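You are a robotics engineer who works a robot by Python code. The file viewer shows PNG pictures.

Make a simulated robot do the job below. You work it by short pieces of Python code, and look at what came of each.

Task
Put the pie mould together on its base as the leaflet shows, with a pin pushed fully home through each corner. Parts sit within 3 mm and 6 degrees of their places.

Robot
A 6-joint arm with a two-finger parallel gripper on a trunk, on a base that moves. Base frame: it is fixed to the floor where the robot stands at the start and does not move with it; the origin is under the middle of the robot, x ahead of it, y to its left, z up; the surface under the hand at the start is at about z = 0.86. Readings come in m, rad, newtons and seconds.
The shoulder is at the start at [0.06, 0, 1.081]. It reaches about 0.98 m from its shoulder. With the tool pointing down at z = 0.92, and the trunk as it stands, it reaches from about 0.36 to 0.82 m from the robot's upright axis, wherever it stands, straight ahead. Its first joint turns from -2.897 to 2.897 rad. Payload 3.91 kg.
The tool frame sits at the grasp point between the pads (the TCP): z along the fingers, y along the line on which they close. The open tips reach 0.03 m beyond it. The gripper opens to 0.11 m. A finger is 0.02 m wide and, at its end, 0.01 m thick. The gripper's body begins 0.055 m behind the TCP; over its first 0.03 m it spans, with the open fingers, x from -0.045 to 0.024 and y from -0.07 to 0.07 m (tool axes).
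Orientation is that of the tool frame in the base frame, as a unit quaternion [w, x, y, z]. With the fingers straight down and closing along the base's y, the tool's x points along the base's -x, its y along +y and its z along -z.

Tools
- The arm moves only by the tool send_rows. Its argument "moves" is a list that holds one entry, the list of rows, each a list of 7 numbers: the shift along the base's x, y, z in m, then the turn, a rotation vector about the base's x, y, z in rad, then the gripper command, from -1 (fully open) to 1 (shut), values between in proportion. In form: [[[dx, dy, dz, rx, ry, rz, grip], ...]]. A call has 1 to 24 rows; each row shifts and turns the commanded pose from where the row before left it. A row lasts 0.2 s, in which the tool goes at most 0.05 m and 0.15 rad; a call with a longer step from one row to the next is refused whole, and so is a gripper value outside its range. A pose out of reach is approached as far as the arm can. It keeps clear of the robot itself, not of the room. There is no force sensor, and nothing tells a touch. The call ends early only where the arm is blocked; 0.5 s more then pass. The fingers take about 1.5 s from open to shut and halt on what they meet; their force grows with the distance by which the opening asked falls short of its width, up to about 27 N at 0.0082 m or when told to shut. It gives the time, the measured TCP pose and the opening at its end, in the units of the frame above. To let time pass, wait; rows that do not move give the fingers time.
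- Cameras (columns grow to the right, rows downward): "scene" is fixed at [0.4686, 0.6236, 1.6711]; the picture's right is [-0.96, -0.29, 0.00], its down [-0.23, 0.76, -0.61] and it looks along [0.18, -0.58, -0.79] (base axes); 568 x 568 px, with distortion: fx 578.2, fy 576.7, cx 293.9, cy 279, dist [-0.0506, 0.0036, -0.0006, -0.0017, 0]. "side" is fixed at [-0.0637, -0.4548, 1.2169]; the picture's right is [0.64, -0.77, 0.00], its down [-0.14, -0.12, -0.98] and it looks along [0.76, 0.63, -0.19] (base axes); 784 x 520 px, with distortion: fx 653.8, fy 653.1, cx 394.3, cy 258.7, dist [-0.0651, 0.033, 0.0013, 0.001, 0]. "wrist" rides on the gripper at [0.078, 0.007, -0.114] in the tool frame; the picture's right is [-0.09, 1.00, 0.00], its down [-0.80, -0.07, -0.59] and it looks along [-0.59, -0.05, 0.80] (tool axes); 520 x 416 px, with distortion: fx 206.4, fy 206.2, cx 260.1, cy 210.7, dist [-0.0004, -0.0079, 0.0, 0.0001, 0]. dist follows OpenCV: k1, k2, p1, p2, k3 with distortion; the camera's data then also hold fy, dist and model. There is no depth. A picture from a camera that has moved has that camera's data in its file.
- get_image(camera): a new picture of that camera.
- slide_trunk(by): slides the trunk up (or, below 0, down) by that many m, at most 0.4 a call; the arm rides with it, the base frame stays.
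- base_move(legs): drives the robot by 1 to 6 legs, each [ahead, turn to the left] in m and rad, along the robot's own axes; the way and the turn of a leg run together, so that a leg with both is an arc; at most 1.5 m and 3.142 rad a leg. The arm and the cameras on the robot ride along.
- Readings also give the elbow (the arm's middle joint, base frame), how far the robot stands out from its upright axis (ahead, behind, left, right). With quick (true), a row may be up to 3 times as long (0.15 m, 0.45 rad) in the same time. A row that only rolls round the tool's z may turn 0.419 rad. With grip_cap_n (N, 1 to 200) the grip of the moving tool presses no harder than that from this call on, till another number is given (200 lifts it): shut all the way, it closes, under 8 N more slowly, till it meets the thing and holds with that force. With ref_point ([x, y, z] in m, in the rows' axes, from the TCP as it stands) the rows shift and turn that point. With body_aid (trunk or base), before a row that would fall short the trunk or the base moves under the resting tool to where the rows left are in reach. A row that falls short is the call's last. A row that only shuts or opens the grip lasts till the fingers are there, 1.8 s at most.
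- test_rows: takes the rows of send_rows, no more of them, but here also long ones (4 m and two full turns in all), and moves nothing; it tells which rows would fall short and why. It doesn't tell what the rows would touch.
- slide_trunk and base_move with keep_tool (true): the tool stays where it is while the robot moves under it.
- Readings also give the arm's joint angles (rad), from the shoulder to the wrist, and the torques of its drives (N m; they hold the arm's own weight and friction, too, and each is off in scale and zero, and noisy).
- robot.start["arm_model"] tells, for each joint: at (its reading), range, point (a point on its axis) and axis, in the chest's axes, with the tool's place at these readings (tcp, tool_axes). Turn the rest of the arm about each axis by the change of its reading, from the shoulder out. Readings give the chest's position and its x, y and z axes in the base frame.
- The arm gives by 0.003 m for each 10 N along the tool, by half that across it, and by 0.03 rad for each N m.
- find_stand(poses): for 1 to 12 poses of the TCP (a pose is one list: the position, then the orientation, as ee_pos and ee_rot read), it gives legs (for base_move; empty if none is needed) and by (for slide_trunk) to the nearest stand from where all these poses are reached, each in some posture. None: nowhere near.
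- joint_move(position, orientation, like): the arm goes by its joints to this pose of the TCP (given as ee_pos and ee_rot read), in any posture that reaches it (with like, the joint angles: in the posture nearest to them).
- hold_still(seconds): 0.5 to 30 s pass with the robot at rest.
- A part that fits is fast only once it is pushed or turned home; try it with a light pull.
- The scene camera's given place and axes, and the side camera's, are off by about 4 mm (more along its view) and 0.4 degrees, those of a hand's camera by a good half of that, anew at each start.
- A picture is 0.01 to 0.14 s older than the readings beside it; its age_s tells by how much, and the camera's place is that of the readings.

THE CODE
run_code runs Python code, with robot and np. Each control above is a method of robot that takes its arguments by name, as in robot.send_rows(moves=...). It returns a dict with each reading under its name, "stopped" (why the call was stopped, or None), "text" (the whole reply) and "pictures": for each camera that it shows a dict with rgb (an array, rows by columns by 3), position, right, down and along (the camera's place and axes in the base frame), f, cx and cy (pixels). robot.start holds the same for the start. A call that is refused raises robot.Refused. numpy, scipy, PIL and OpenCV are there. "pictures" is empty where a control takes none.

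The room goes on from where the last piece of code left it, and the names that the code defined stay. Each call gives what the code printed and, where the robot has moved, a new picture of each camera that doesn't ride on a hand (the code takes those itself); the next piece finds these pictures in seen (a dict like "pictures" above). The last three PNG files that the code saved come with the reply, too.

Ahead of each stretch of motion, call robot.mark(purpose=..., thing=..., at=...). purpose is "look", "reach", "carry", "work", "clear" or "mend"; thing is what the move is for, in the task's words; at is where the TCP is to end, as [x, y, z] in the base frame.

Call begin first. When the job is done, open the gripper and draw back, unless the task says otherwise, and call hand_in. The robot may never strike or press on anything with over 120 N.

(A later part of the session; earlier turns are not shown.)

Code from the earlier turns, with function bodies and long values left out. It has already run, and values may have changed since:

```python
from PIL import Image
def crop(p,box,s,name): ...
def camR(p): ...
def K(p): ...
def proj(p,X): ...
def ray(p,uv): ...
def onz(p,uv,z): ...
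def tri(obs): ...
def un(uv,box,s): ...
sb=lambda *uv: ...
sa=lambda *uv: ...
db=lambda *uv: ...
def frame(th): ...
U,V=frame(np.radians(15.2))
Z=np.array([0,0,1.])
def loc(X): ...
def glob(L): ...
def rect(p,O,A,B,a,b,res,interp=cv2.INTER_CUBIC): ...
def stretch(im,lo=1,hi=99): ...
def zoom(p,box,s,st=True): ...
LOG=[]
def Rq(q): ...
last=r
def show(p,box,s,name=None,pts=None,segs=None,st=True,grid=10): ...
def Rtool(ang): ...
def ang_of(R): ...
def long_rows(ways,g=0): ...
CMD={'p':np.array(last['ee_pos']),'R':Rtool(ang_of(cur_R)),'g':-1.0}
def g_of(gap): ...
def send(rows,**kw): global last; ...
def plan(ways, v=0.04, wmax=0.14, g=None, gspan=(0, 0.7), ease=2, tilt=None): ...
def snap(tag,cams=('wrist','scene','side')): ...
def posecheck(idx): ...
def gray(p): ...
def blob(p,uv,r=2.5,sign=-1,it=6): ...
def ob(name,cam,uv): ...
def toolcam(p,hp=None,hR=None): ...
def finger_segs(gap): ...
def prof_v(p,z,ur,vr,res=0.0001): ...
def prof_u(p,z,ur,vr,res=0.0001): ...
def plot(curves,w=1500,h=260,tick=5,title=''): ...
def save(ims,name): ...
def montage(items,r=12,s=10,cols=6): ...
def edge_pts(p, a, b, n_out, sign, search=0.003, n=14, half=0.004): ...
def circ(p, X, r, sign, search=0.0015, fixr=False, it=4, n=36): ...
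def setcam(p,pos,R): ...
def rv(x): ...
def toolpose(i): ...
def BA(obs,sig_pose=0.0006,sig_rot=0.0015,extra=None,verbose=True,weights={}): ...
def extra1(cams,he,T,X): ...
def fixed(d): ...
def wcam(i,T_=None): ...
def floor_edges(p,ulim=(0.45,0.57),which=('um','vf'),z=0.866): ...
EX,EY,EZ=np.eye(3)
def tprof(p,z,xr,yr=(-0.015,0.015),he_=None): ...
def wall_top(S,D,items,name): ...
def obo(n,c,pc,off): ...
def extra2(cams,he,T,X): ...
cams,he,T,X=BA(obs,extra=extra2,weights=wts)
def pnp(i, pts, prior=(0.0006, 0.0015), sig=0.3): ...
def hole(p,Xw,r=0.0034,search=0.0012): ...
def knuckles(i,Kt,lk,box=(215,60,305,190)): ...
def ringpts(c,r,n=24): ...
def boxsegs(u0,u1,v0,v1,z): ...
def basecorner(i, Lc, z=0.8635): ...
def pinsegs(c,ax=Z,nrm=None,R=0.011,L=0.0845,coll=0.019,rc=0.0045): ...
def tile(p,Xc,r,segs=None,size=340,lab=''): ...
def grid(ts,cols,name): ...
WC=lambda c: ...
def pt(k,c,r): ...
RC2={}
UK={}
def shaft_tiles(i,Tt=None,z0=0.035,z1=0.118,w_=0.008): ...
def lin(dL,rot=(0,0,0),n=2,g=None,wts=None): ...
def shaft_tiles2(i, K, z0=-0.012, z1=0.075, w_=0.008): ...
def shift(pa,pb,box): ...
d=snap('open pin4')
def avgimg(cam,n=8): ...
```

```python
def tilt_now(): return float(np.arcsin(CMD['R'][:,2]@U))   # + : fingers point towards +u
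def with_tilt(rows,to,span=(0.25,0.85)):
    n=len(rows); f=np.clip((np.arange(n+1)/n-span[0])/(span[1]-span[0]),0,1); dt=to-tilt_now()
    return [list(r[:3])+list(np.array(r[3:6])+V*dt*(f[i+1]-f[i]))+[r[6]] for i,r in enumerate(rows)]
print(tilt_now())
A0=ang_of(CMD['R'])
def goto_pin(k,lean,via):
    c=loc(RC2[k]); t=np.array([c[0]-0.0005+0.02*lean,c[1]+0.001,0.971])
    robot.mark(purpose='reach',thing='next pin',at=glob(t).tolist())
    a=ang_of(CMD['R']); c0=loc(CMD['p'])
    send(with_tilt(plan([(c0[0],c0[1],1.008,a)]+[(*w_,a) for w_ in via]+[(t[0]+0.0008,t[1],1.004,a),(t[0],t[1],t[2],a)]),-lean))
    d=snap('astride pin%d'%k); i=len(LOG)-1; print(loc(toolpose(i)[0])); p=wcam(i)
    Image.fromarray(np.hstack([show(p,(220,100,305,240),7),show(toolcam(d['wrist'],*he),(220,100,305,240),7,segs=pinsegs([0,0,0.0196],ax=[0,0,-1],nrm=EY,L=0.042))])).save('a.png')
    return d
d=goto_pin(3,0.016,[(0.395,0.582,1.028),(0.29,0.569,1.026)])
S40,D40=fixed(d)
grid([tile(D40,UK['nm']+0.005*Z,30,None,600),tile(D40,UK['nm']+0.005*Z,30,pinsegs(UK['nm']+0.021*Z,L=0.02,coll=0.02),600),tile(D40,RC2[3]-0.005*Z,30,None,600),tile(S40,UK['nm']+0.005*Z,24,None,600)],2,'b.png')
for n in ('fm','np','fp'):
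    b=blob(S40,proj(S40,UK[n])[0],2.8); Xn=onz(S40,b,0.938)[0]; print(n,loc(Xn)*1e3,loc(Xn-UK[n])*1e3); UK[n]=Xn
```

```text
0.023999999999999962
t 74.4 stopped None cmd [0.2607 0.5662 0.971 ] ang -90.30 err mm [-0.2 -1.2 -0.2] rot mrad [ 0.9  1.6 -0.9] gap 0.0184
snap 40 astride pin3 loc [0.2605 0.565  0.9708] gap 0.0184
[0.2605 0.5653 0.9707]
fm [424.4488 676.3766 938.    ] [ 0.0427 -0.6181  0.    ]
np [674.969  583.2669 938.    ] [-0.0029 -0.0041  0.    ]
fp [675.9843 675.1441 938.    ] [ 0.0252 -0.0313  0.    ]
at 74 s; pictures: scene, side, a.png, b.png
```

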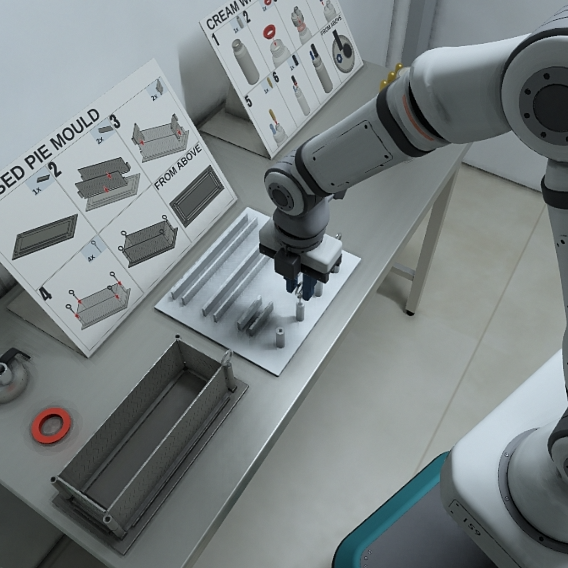

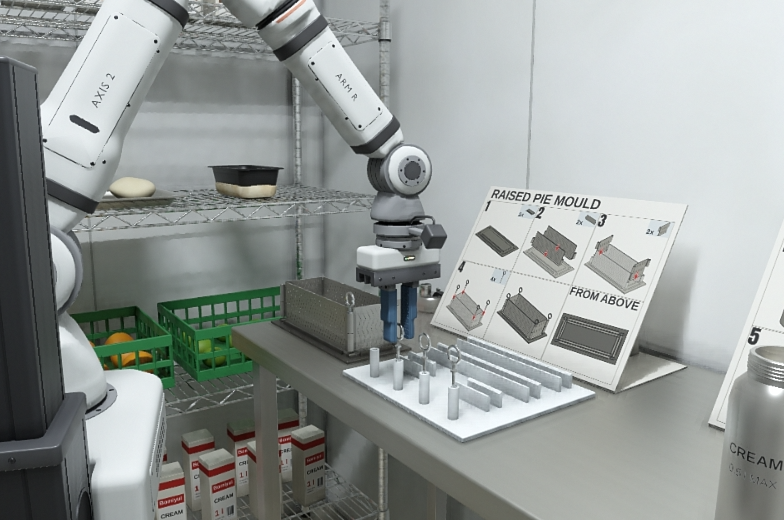

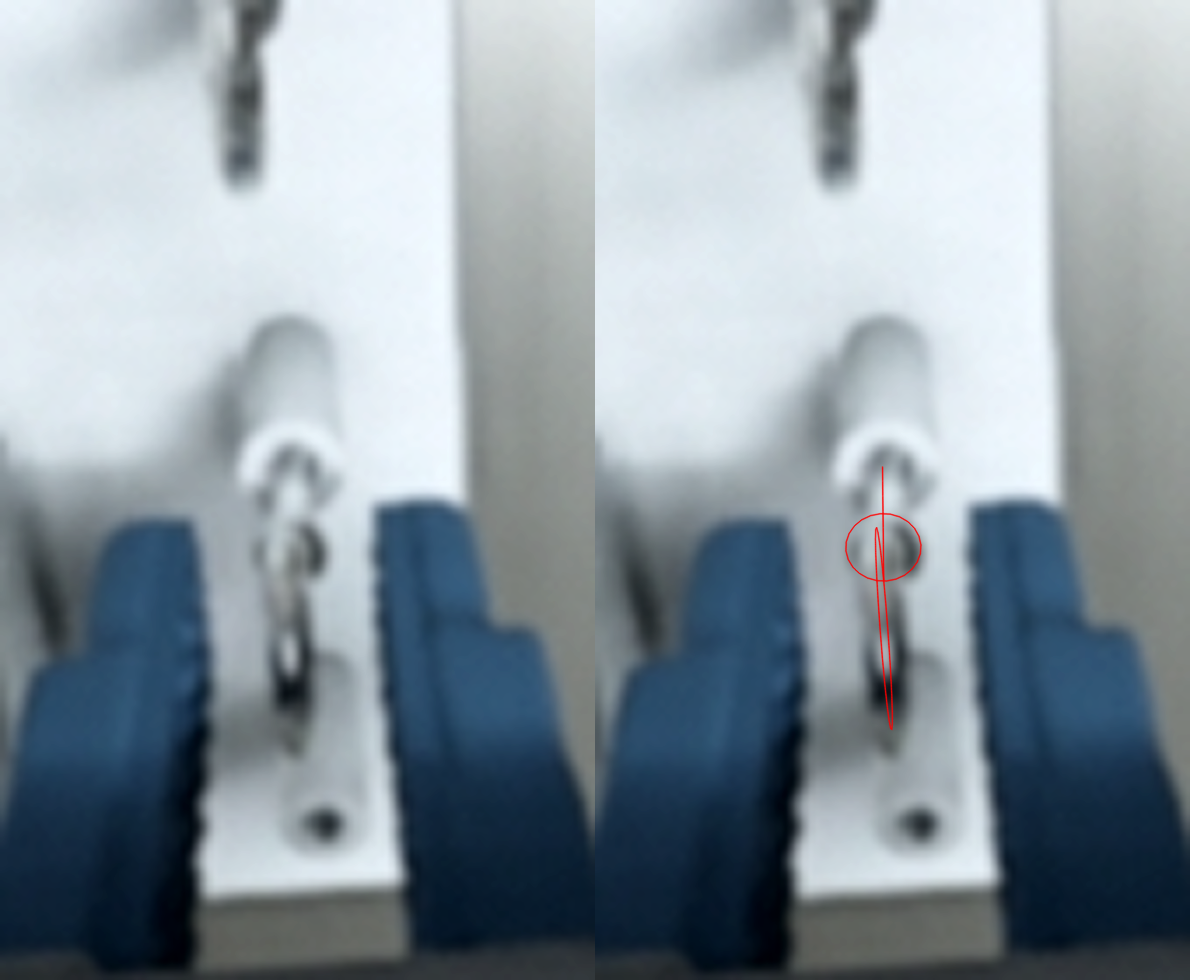

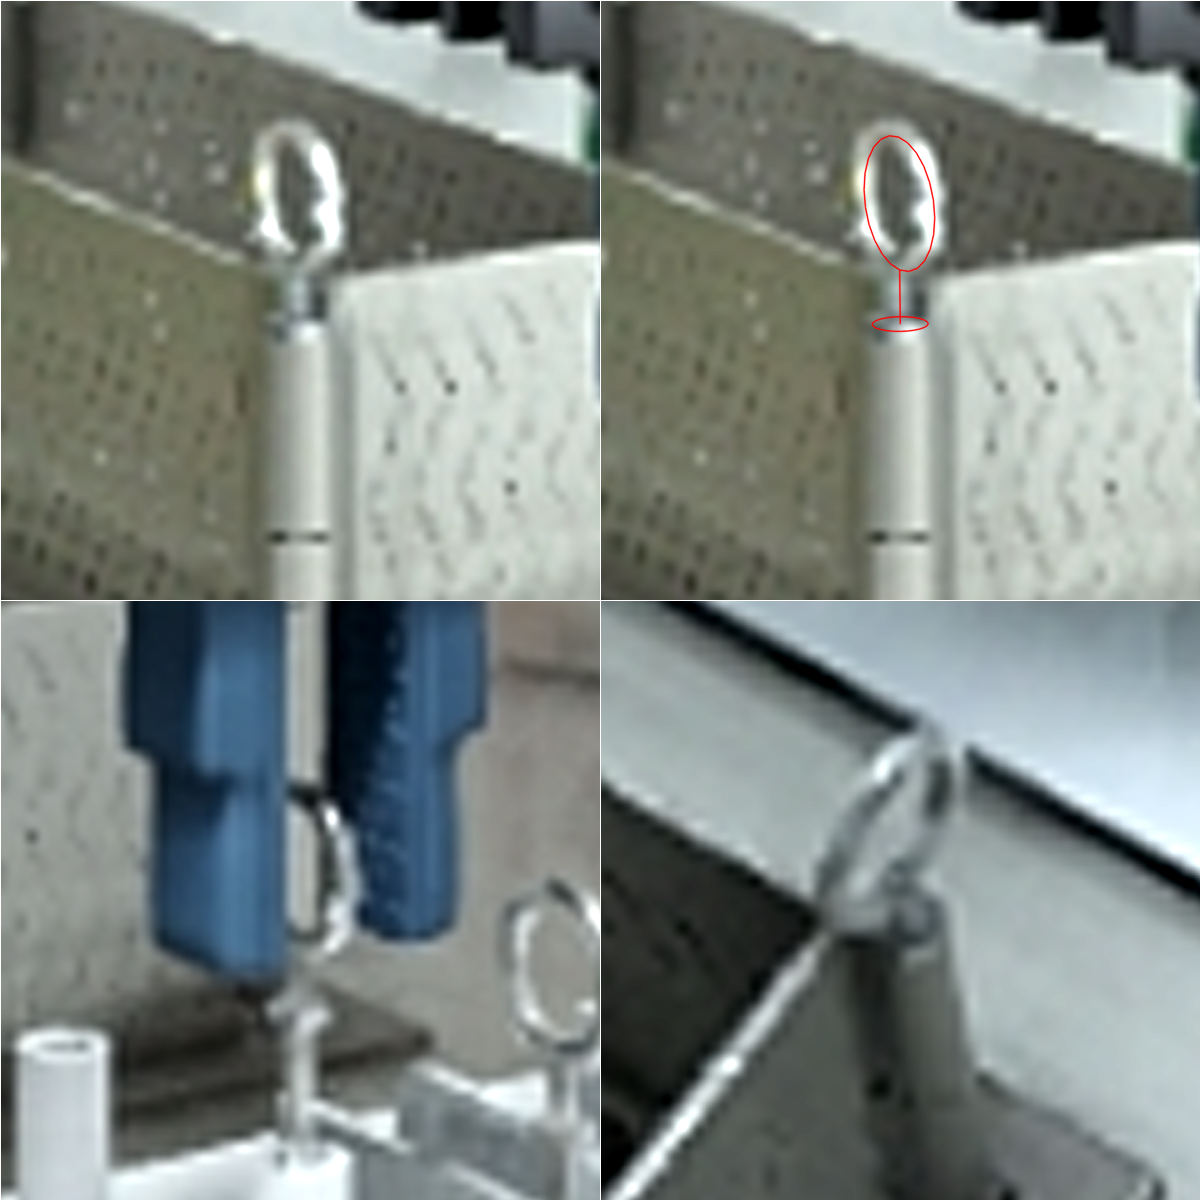

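```python
def carry_pin(n,via,du=-0.0008,dv=0.0006):
    send([[0,0,0,0,0,0,1.0]])
    if not 0.003<last['finger_gap']<0.005: print('unexpected gap'); return
    snap('grip',('wrist',))
    k=loc(UK[n]); a=ang_of(CMD['R']); c0=loc(CMD['p'])
    robot.mark(purpose='carry',thing='pin',at=glob([k[0],k[1],0.979]).tolist())
    send(with_tilt(plan([(c0[0],c0[1],1.025,a)]+[(*w_,a) for w_ in via]+[(k[0]+du,k[1]+dv,1.0485,a)],v=0.04),0.0,span=(0.35,0.85)))
    d=snap('hover '+n); i=len(LOG)-1; print(i,loc(toolpose(i)[0]),d['tau'])
    Image.fromarray(shaft_tiles2(i,UK[n])).save('a.png'); return d
d=carry_pin('fm',[(0.29,0.588,1.06),(0.405,0.666,1.062)])
i=len(LOG)-1; Image.fromarray(np.hstack([show(LOG[j]['wrist'],(235,120,285,205),11) for j in (31,i)])).save('b.png')
```

```text
t 74.9 stopped None cmd [0.2607 0.5662 0.971 ] ang -90.30 err mm [-0.3 -1.3 -0.5] rot mrad [ 0.9  1.6 -0.9] gap 0.004
snap 41 grip loc [0.2604 0.5649 0.9705] gap 0.004
t 77.3 stopped None cmd [0.4236 0.677  1.0485] ang -90.30 err mm [ 1.3 -2.1  2.3] rot mrad [-1.6 -1.2 -0.9] gap 0.0033
snap 42 hover fm loc [0.4249 0.6749 1.0508] gap 0.0033
42 [0.4253 0.6756 1.0506] [0.48, -18.83, -0.16, -7.98, 0.17, -0.12, -0.09]
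D side [-0.5739  0.8189  0.    ] elev -13.6
S side [-0.7911 -0.6117  0.    ] elev -55.5
W side [-0.0816  0.9967  0.    ] elev -69.0
at 77 s; pictures: scene, side, a.png, b.png
```

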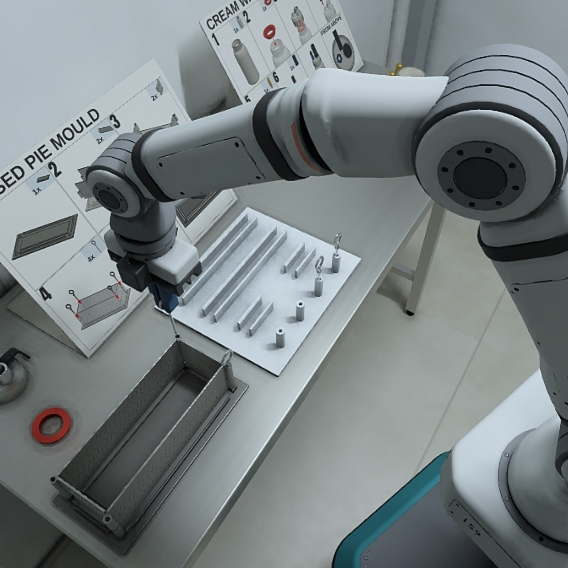

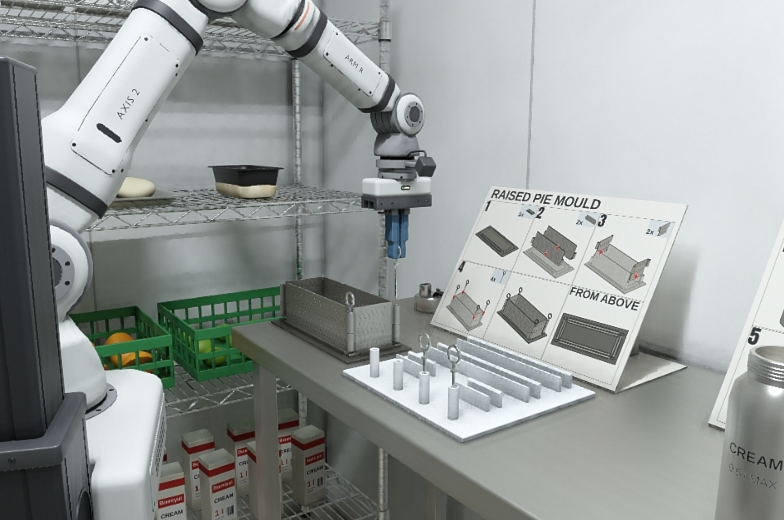

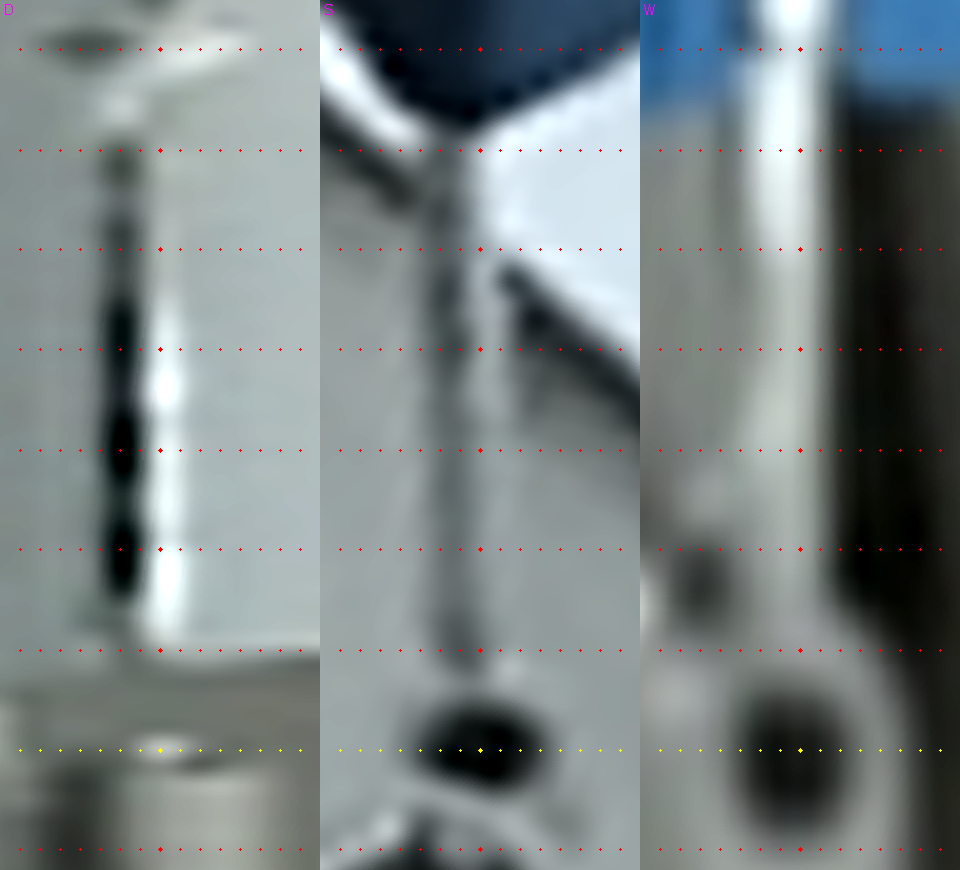

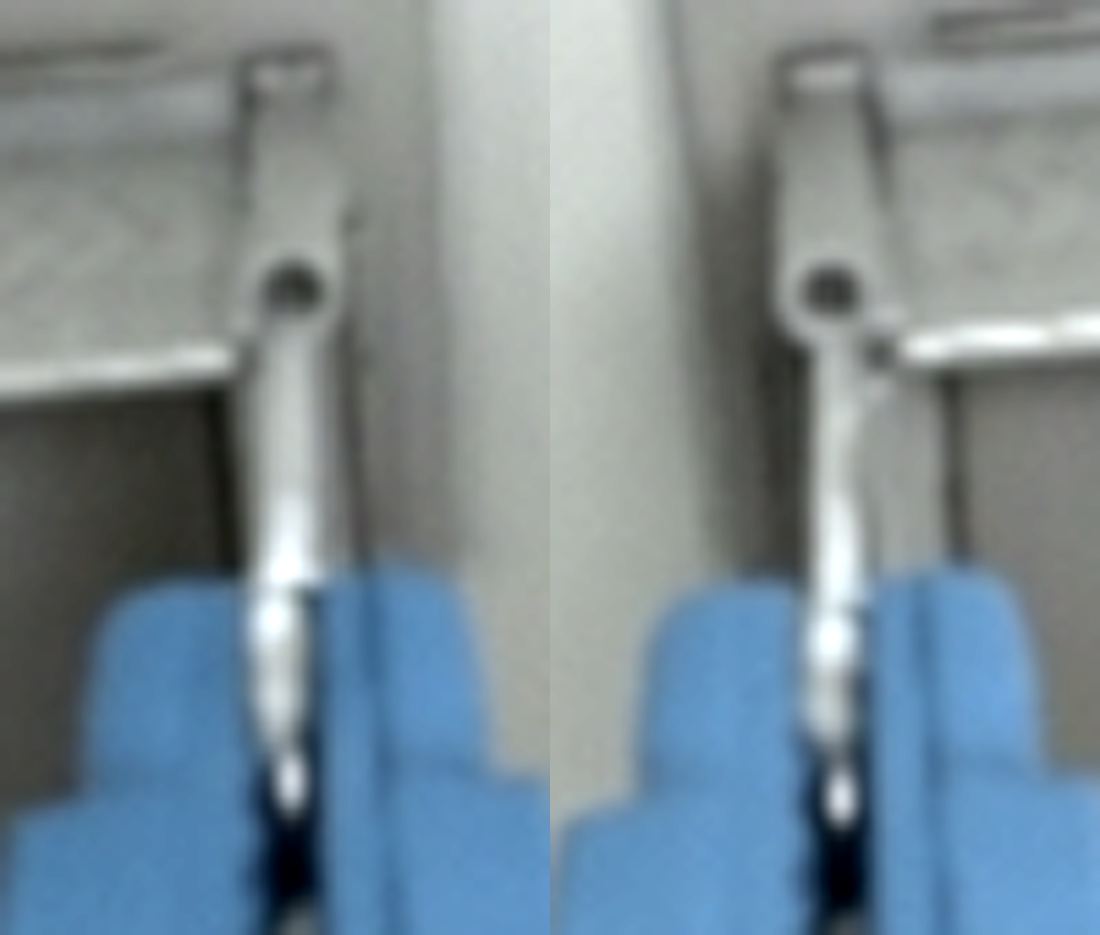

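```python
def start_pin(n,du,dv,dz=-0.016,rot=(0,0,0)):
    k=loc(UK[n]); robot.mark(purpose='work',thing='pin (push home)',at=glob([k[0],k[1],0.979]).tolist())
    send(lin((du,dv,-0.002),rot,n=1)+lin((0,0,dz+0.002),wts=[0.7,1,1]))
    d=snap('start '+n); i=len(LOG)-1; print(i,loc(toolpose(i)[0]),d['tau'])
    Image.fromarray(shaft_tiles2(i,UK[n])).save('a.png'); return d
d=start_pin('fm',-0.0008,0.0005)
```

```text
t 78.4 stopped None cmd [0.4228 0.6775 1.0325] ang -90.30 err mm [ 0.9 -1.8  0. ] rot mrad [-1.6 -1.2 -0.9] gap 0.0033
snap 43 start fm loc [0.4238 0.6756 1.0325] gap 0.0033
43 [0.4242 0.6755 1.0324] [0.27, -18.86, -0.24, -8.17, 0.14, 0.15, -0.04]
D side [-0.5739  0.8189  0.    ] elev -13.6
S side [-0.7911 -0.6117  0.    ] elev -55.5
W side [-0.0825  0.9966  0.    ] elev -67.0
at 78 s; pictures: scene, side, a.png
```

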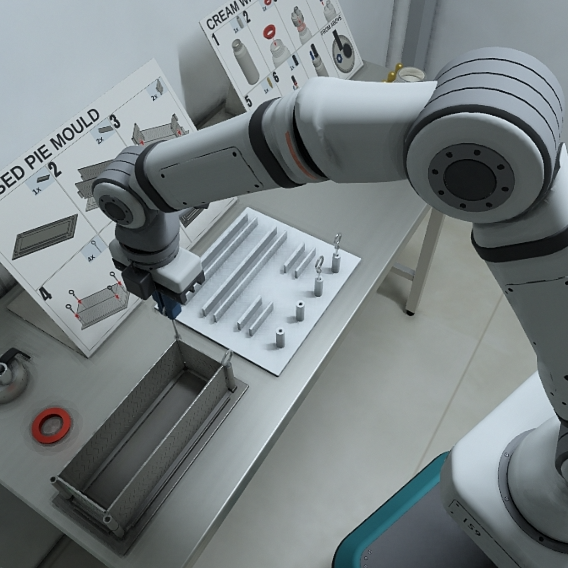

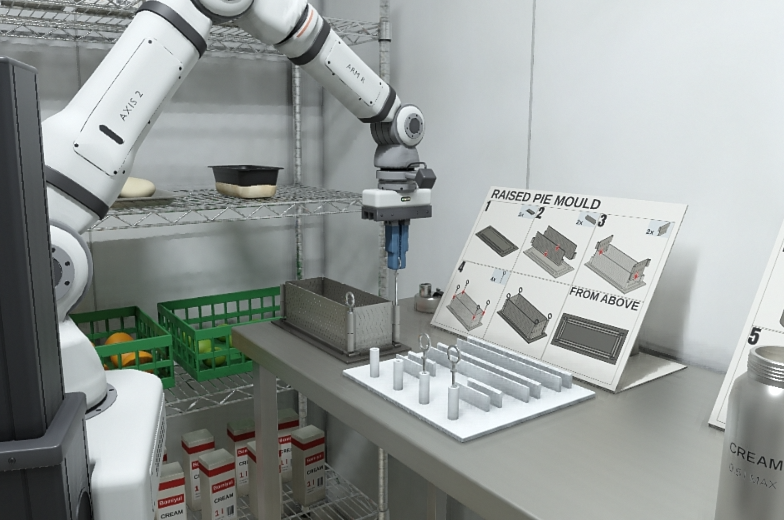

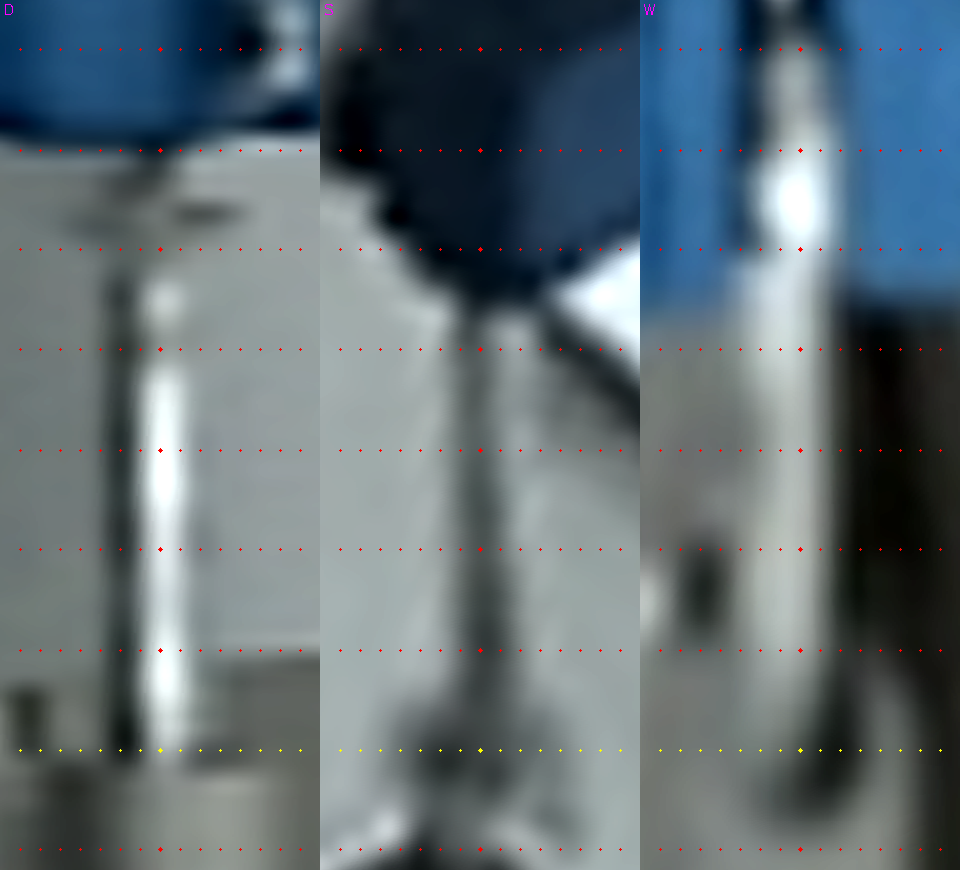

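```python
def home_pin(n,du,dv,zend=0.9715):
    z0=CMD['p'][2]
    rows=lin((du,dv,-0.007),n=1)+lin((0,0,0.985-(z0-0.007)),n=4)+lin((0,0.0005,zend-0.985),wts=[1,0.8,0.6])
    send(rows); d=snap('home '+n); i=len(LOG)-1; print(i,loc(toolpose(i)[0]),d['tau'])
    Image.fromarray(shaft_tiles2(i,UK[n],z0=-0.045,z1=0.04,w_=0.01)).save('a.png'); return d
d=home_pin('fm',0.0,0.0009)
show(d['side'],(335,265,420,365),9,'b.png')
```

```text
t 80.1 stopped None cmd [0.4228 0.6789 0.9715] ang -90.30 err mm [ 1.8 -1.9  8.8] rot mrad [-2.   6.  -3.7] gap 0.0033
snap 44 home fm loc [0.4246 0.6769 0.9803] gap 0.0033
44 [0.4238 0.6773 0.9796] [0.59, -11.32, -0.12, -2.33, 0.22, -0.06, -0.1]
D side [-0.5739  0.8189  0.    ] elev -13.6
S side [-0.7911 -0.6117  0.    ] elev -55.5
W side [-0.0625  0.998   0.    ] elev -59.2
at 80 s; pictures: scene, side, a.png, b.png
```

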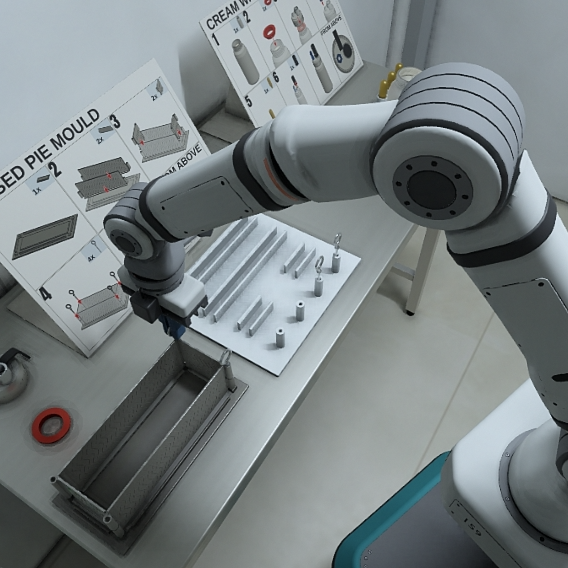

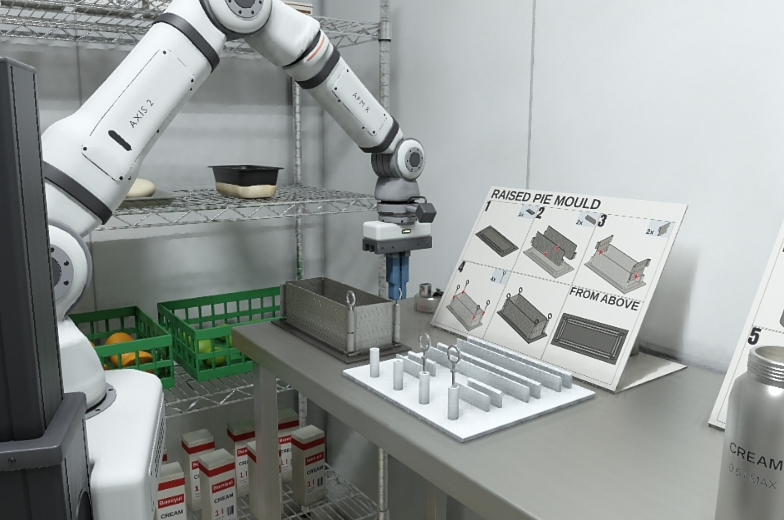

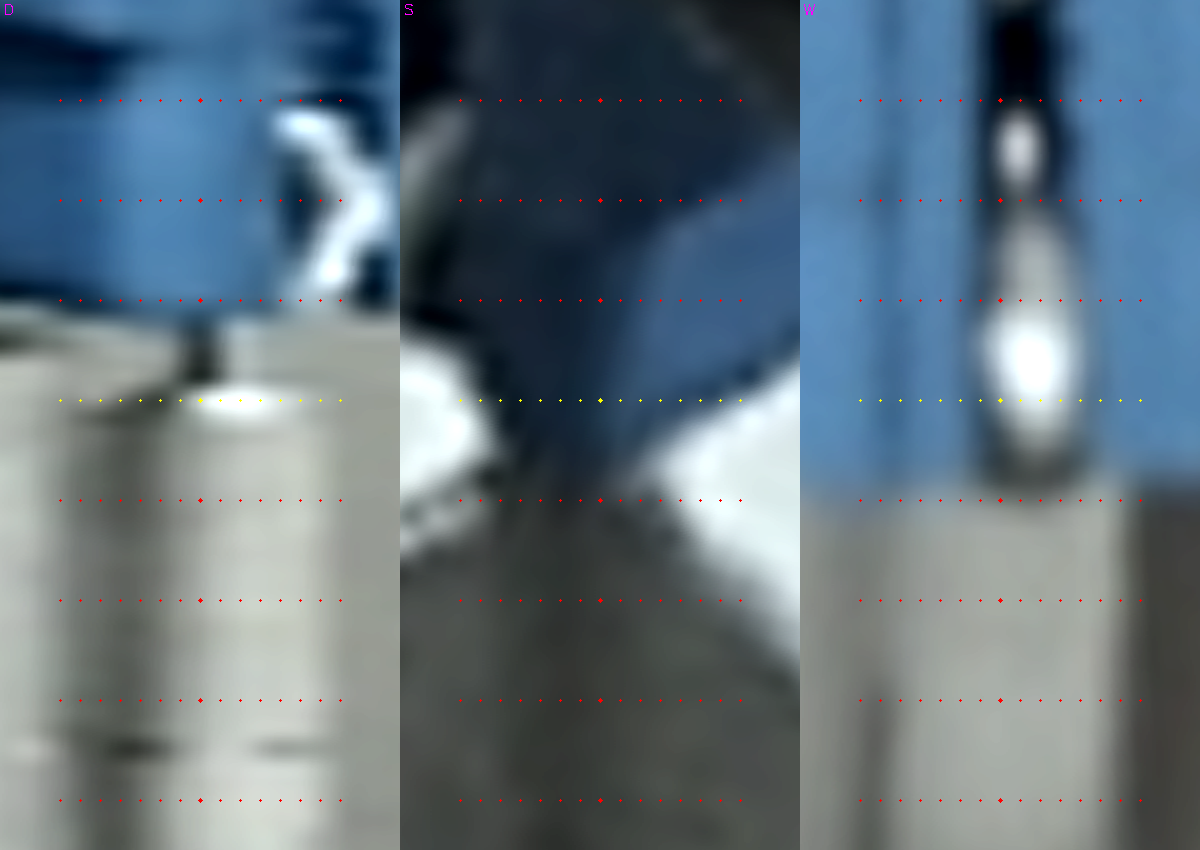

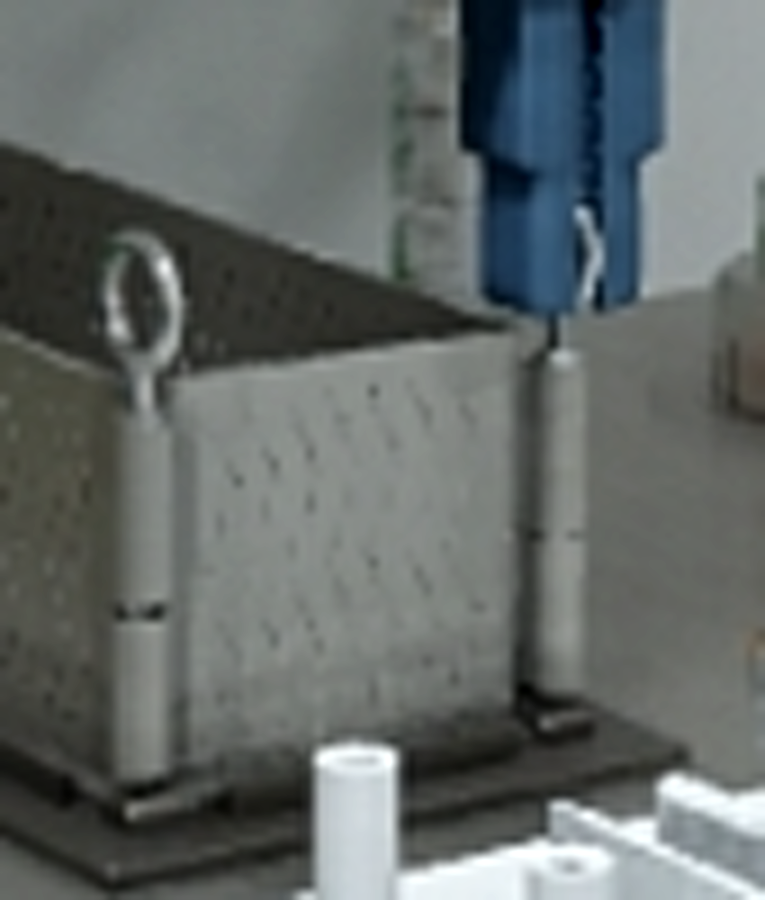

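```python
def release(zc=0.9785,dv=-0.001):
    c=loc(CMD['p']); robot.mark(purpose='clear',thing='pin',at=glob([c[0],c[1],1.01]).tolist())
    send(lin((0,dv,zc-c[2]),n=1)+[[0,0,0,0,0,0,g_of(0.018)]])
release()
d=goto_pin(2,0.028,[(0.395,0.662,1.028),(0.235,0.580,1.026)])
S45,D45=fixed(d)
print('near corner',shift(LOG[40]['side'],d['side'],(343,290,362,335)),'short wall top',shift(LOG[31]['side'],d['side'],(366,298,388,312)))
grid([tile(D45,UK[n]-0.01*Z,36,sg,600) for n in ('nm','fm') for sg in (None,pinsegs(UK[n]+0.0213*Z,L=0.02,coll=0.0203))],2,'b.png')
for n in ('np','fp'):
    b=blob(S45,proj(S45,UK[n])[0],2.8); Xn=onz(S45,b,0.938)[0]; print(n,loc(Xn)*1e3,loc(Xn-UK[n])*1e3); UK[n]=Xn
```

```text
t 81.0 stopped None cmd [0.4228 0.6779 0.9785] ang -90.30 err mm [3.  0.7 1.2] rot mrad [ 1.6  1.2 -0.9] gap 0.0185
t 83.8 stopped None cmd [0.2021 0.5667 0.971 ] ang -90.30 err mm [ 1.9 -3.  -0.3] rot mrad [ 3.8  3.2 -1. ] gap 0.0185
snap 45 astride pin2 loc [0.204  0.5636 0.9707] gap 0.0185
[0.2042 0.5637 0.9696]
near corner (array([-0.01,  0.01], dtype=float32), 0.971) short wall top (array([ 0.07, -0.01], dtype=float32), 0.989)
np [674.9628 583.2168 938.    ] [-0.0063 -0.0501  0.    ]
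fp [675.9645 675.1673 938.    ] [-0.0198  0.0232  0.    ]
at 84 s; pictures: scene, side, a.png, b.png
```

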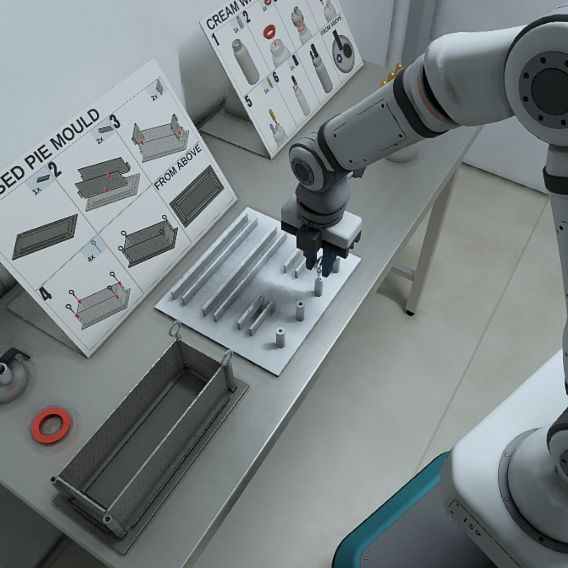

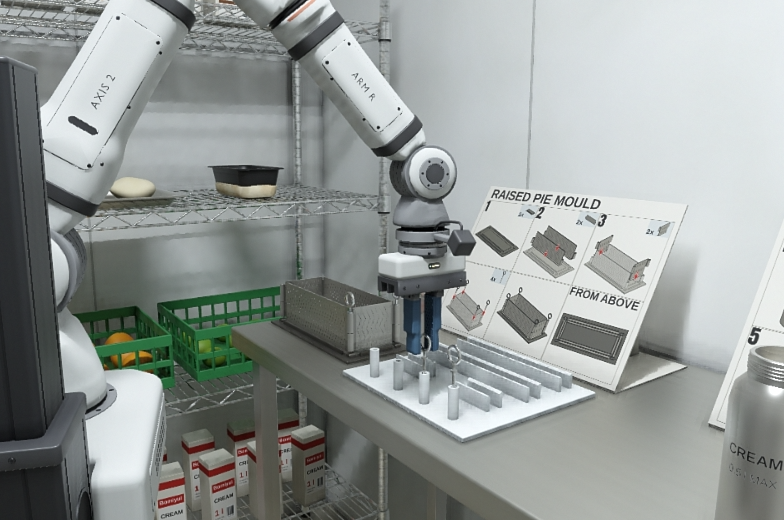

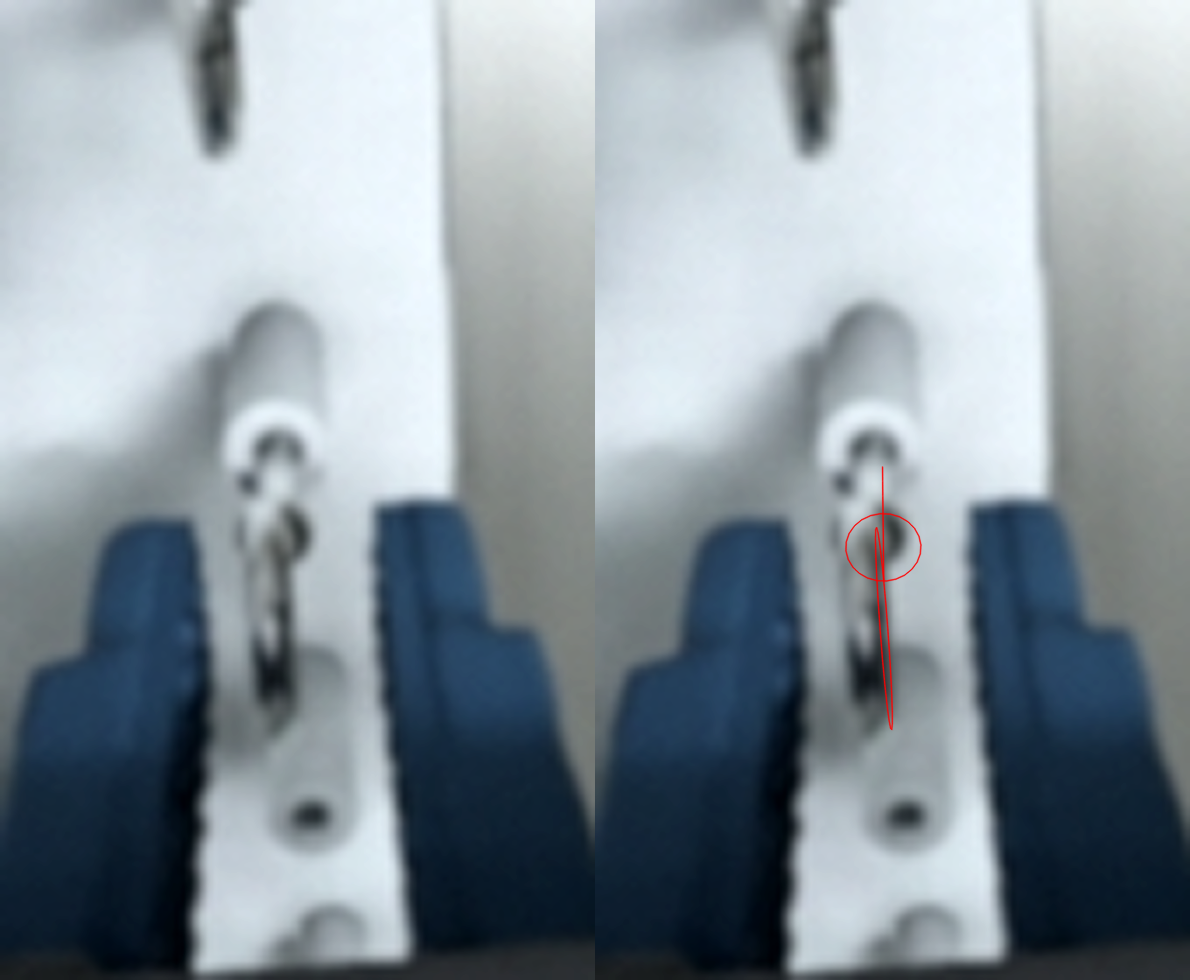

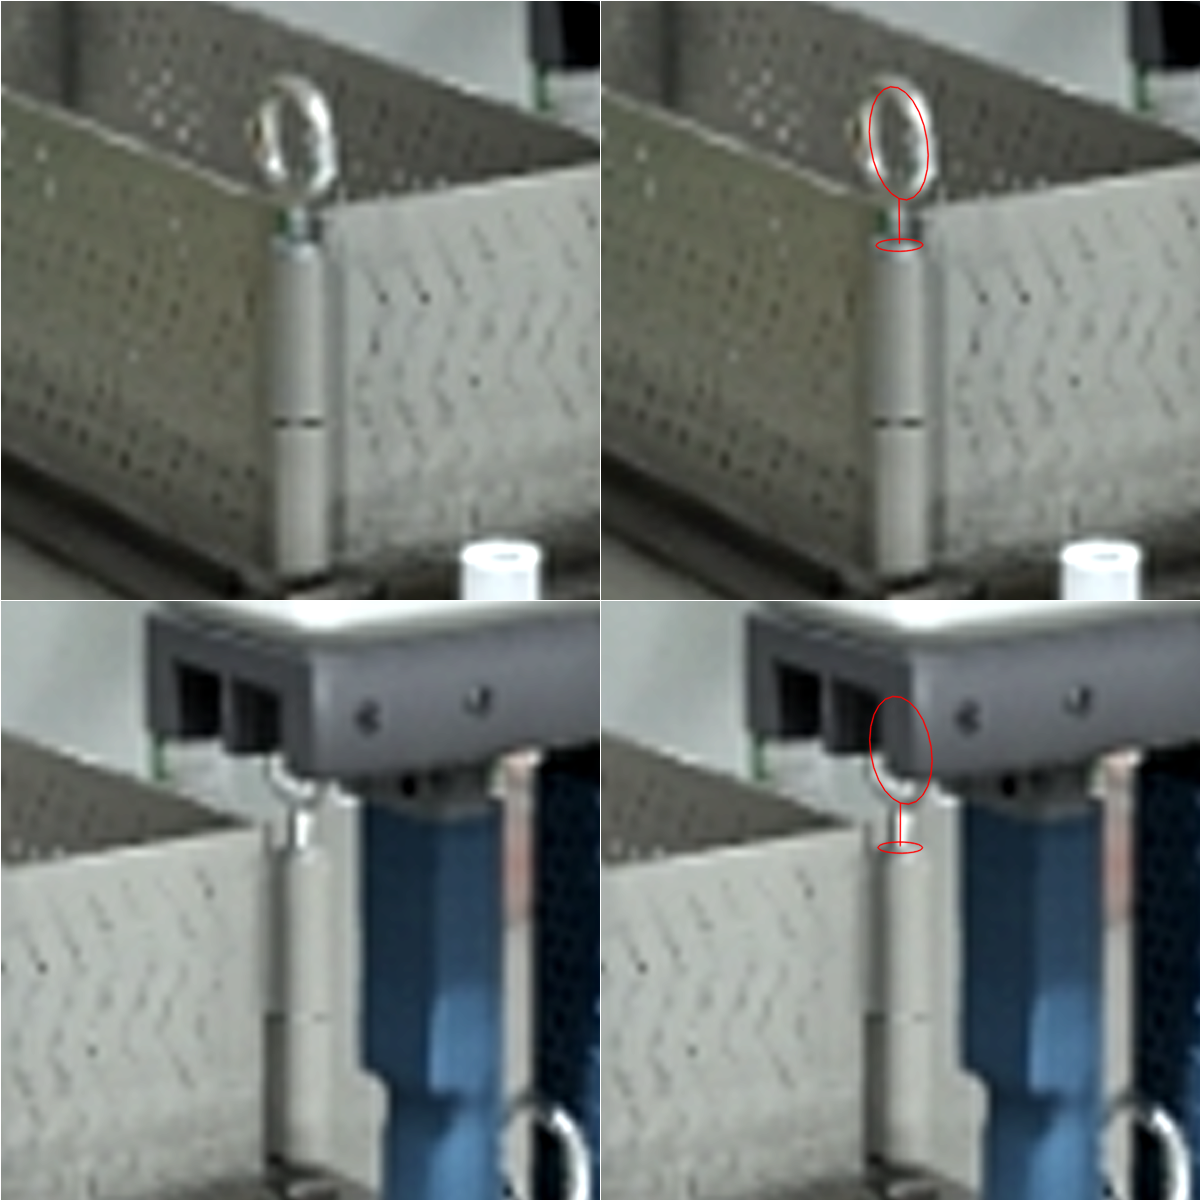

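```python
send(lin((-0.0012,0.0016,0.0005),n=1,g=g_of(0.013)))
d=carry_pin('fp',[(0.235,0.578,1.064),(0.424,0.630,1.075),(0.645,0.671,1.074),(0.673,0.6755,1.062)],du=-0.0012,dv=0.0012)
i=len(LOG)-1; Image.fromarray(np.hstack([show(LOG[j]['wrist'],(235,120,285,205),11) for j in (42,i)])).save('b.png')
```

```text
t 84.4 stopped None cmd [0.2009 0.5683 0.9715] ang -90.30 err mm [ 0.1 -1.5 -1.3] rot mrad [ 3.8  3.2 -1. ] gap 0.0132
t 85.2 stopped None cmd [0.2009 0.5683 0.9715] ang -90.30 err mm [-0.1 -1.8 -1.6] rot mrad [ 5.3  4.4 -1. ] gap 0.0036
snap 46 grip loc [0.2008 0.5665 0.9699] gap 0.0036
t 89.2 stopped None cmd [0.6748 0.6764 1.0485] ang -90.30 err mm [ 2.6 -1.8  1.2] rot mrad [-1.6 -1.2  4.7] gap 0.0032
snap 47 hover fp loc [0.6774 0.6746 1.0497] gap 0.0032
47 [0.6771 0.6746 1.0495] [0.25, -22.56, -0.49, -8.38, 0.11, -0.1, -0.07]
D side [-0.4776  0.8786  0.    ] elev -11.4
S side [-0.993  -0.1179  0.    ] elev -61.4
W side [-0.0761  0.9971  0.    ] elev -69.1
at 89 s; pictures: scene, side, a.png, b.png
```

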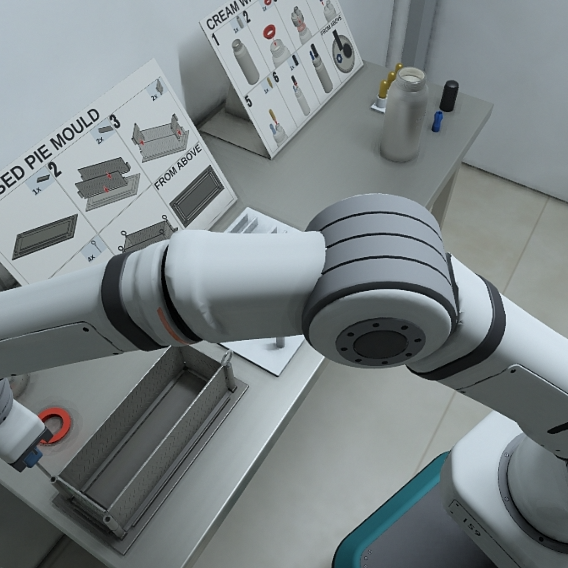

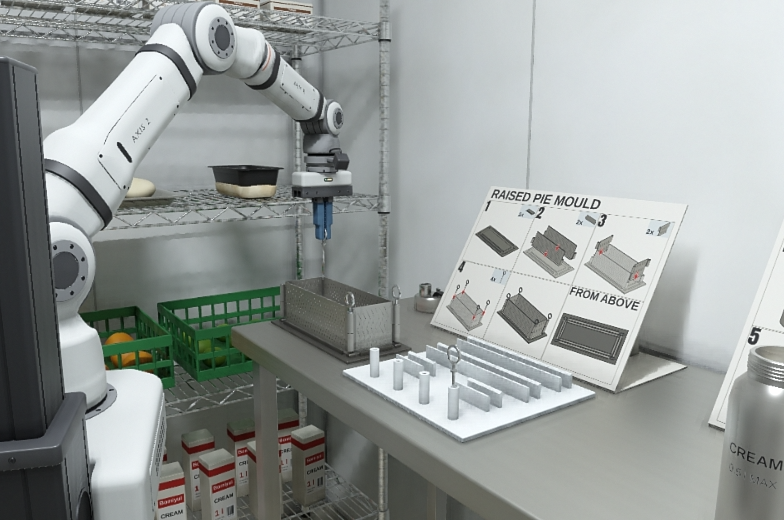

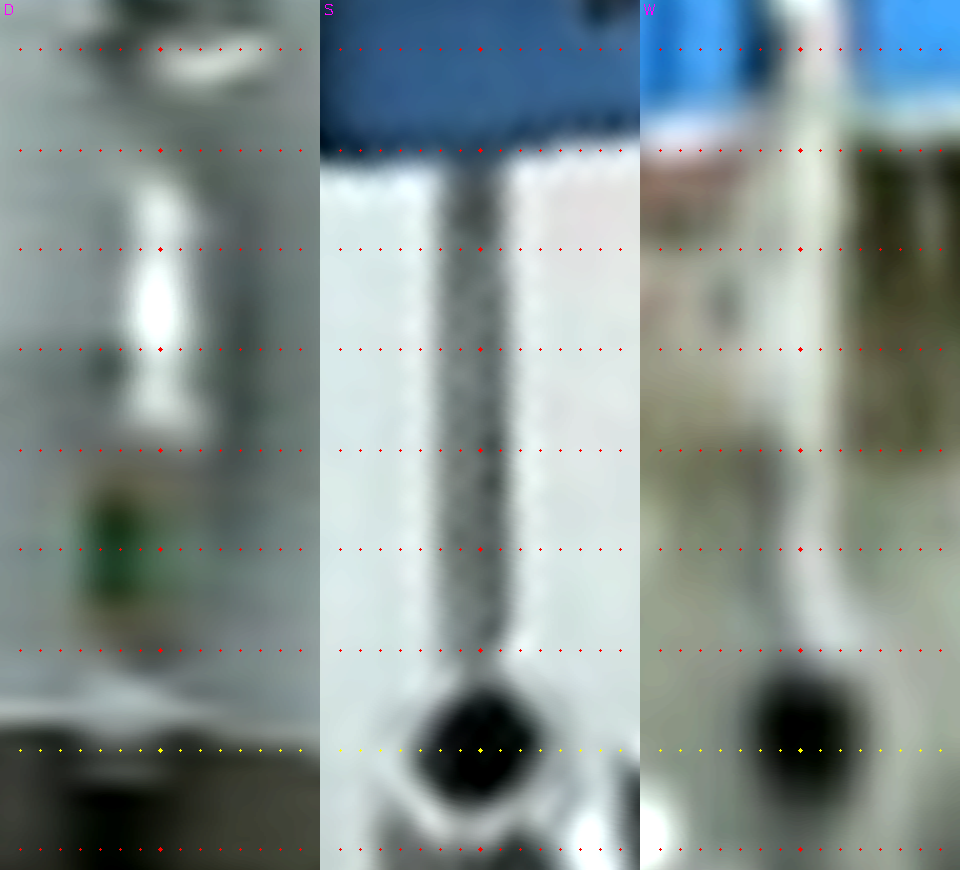

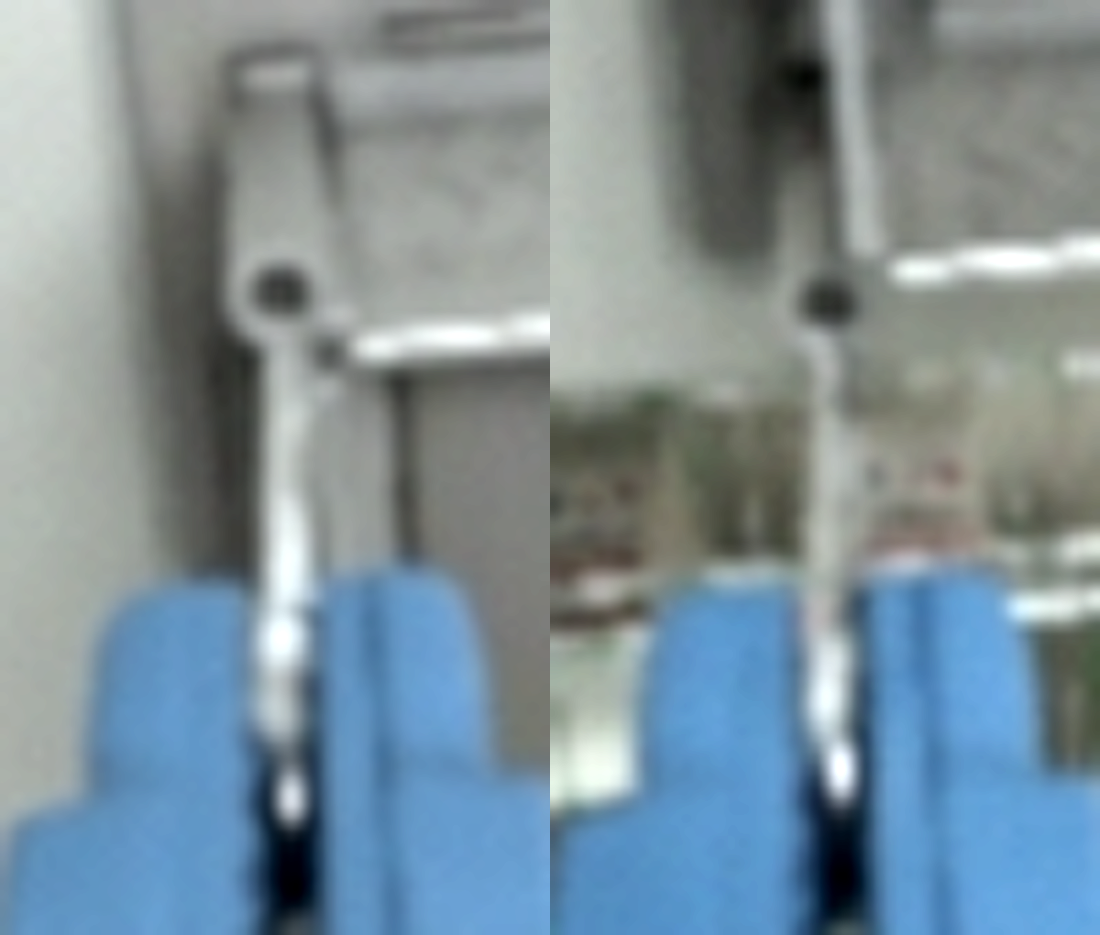

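```python
d=start_pin('fp',0.0001,0.0004)
```

```text
t 90.3 stopped None cmd [0.6749 0.6768 1.0325] ang -90.30 err mm [2.4 0.2 1.8] rot mrad [-2.  -4.   4.7] gap 0.0032
snap 48 start fp loc [0.6773 0.677  1.0343] gap 0.0032
48 [0.6767 0.6765 1.0335] [-0.12, -22.34, -0.25, -8.87, 0.1, -0.07, -0.03]
D side [-0.4776  0.8786  0.    ] elev -11.4
S side [-0.993  -0.1179  0.    ] elev -61.4
W side [-0.0511  0.9987  0.    ] elev -67.6
at 90 s; pictures: scene, side, a.png
```

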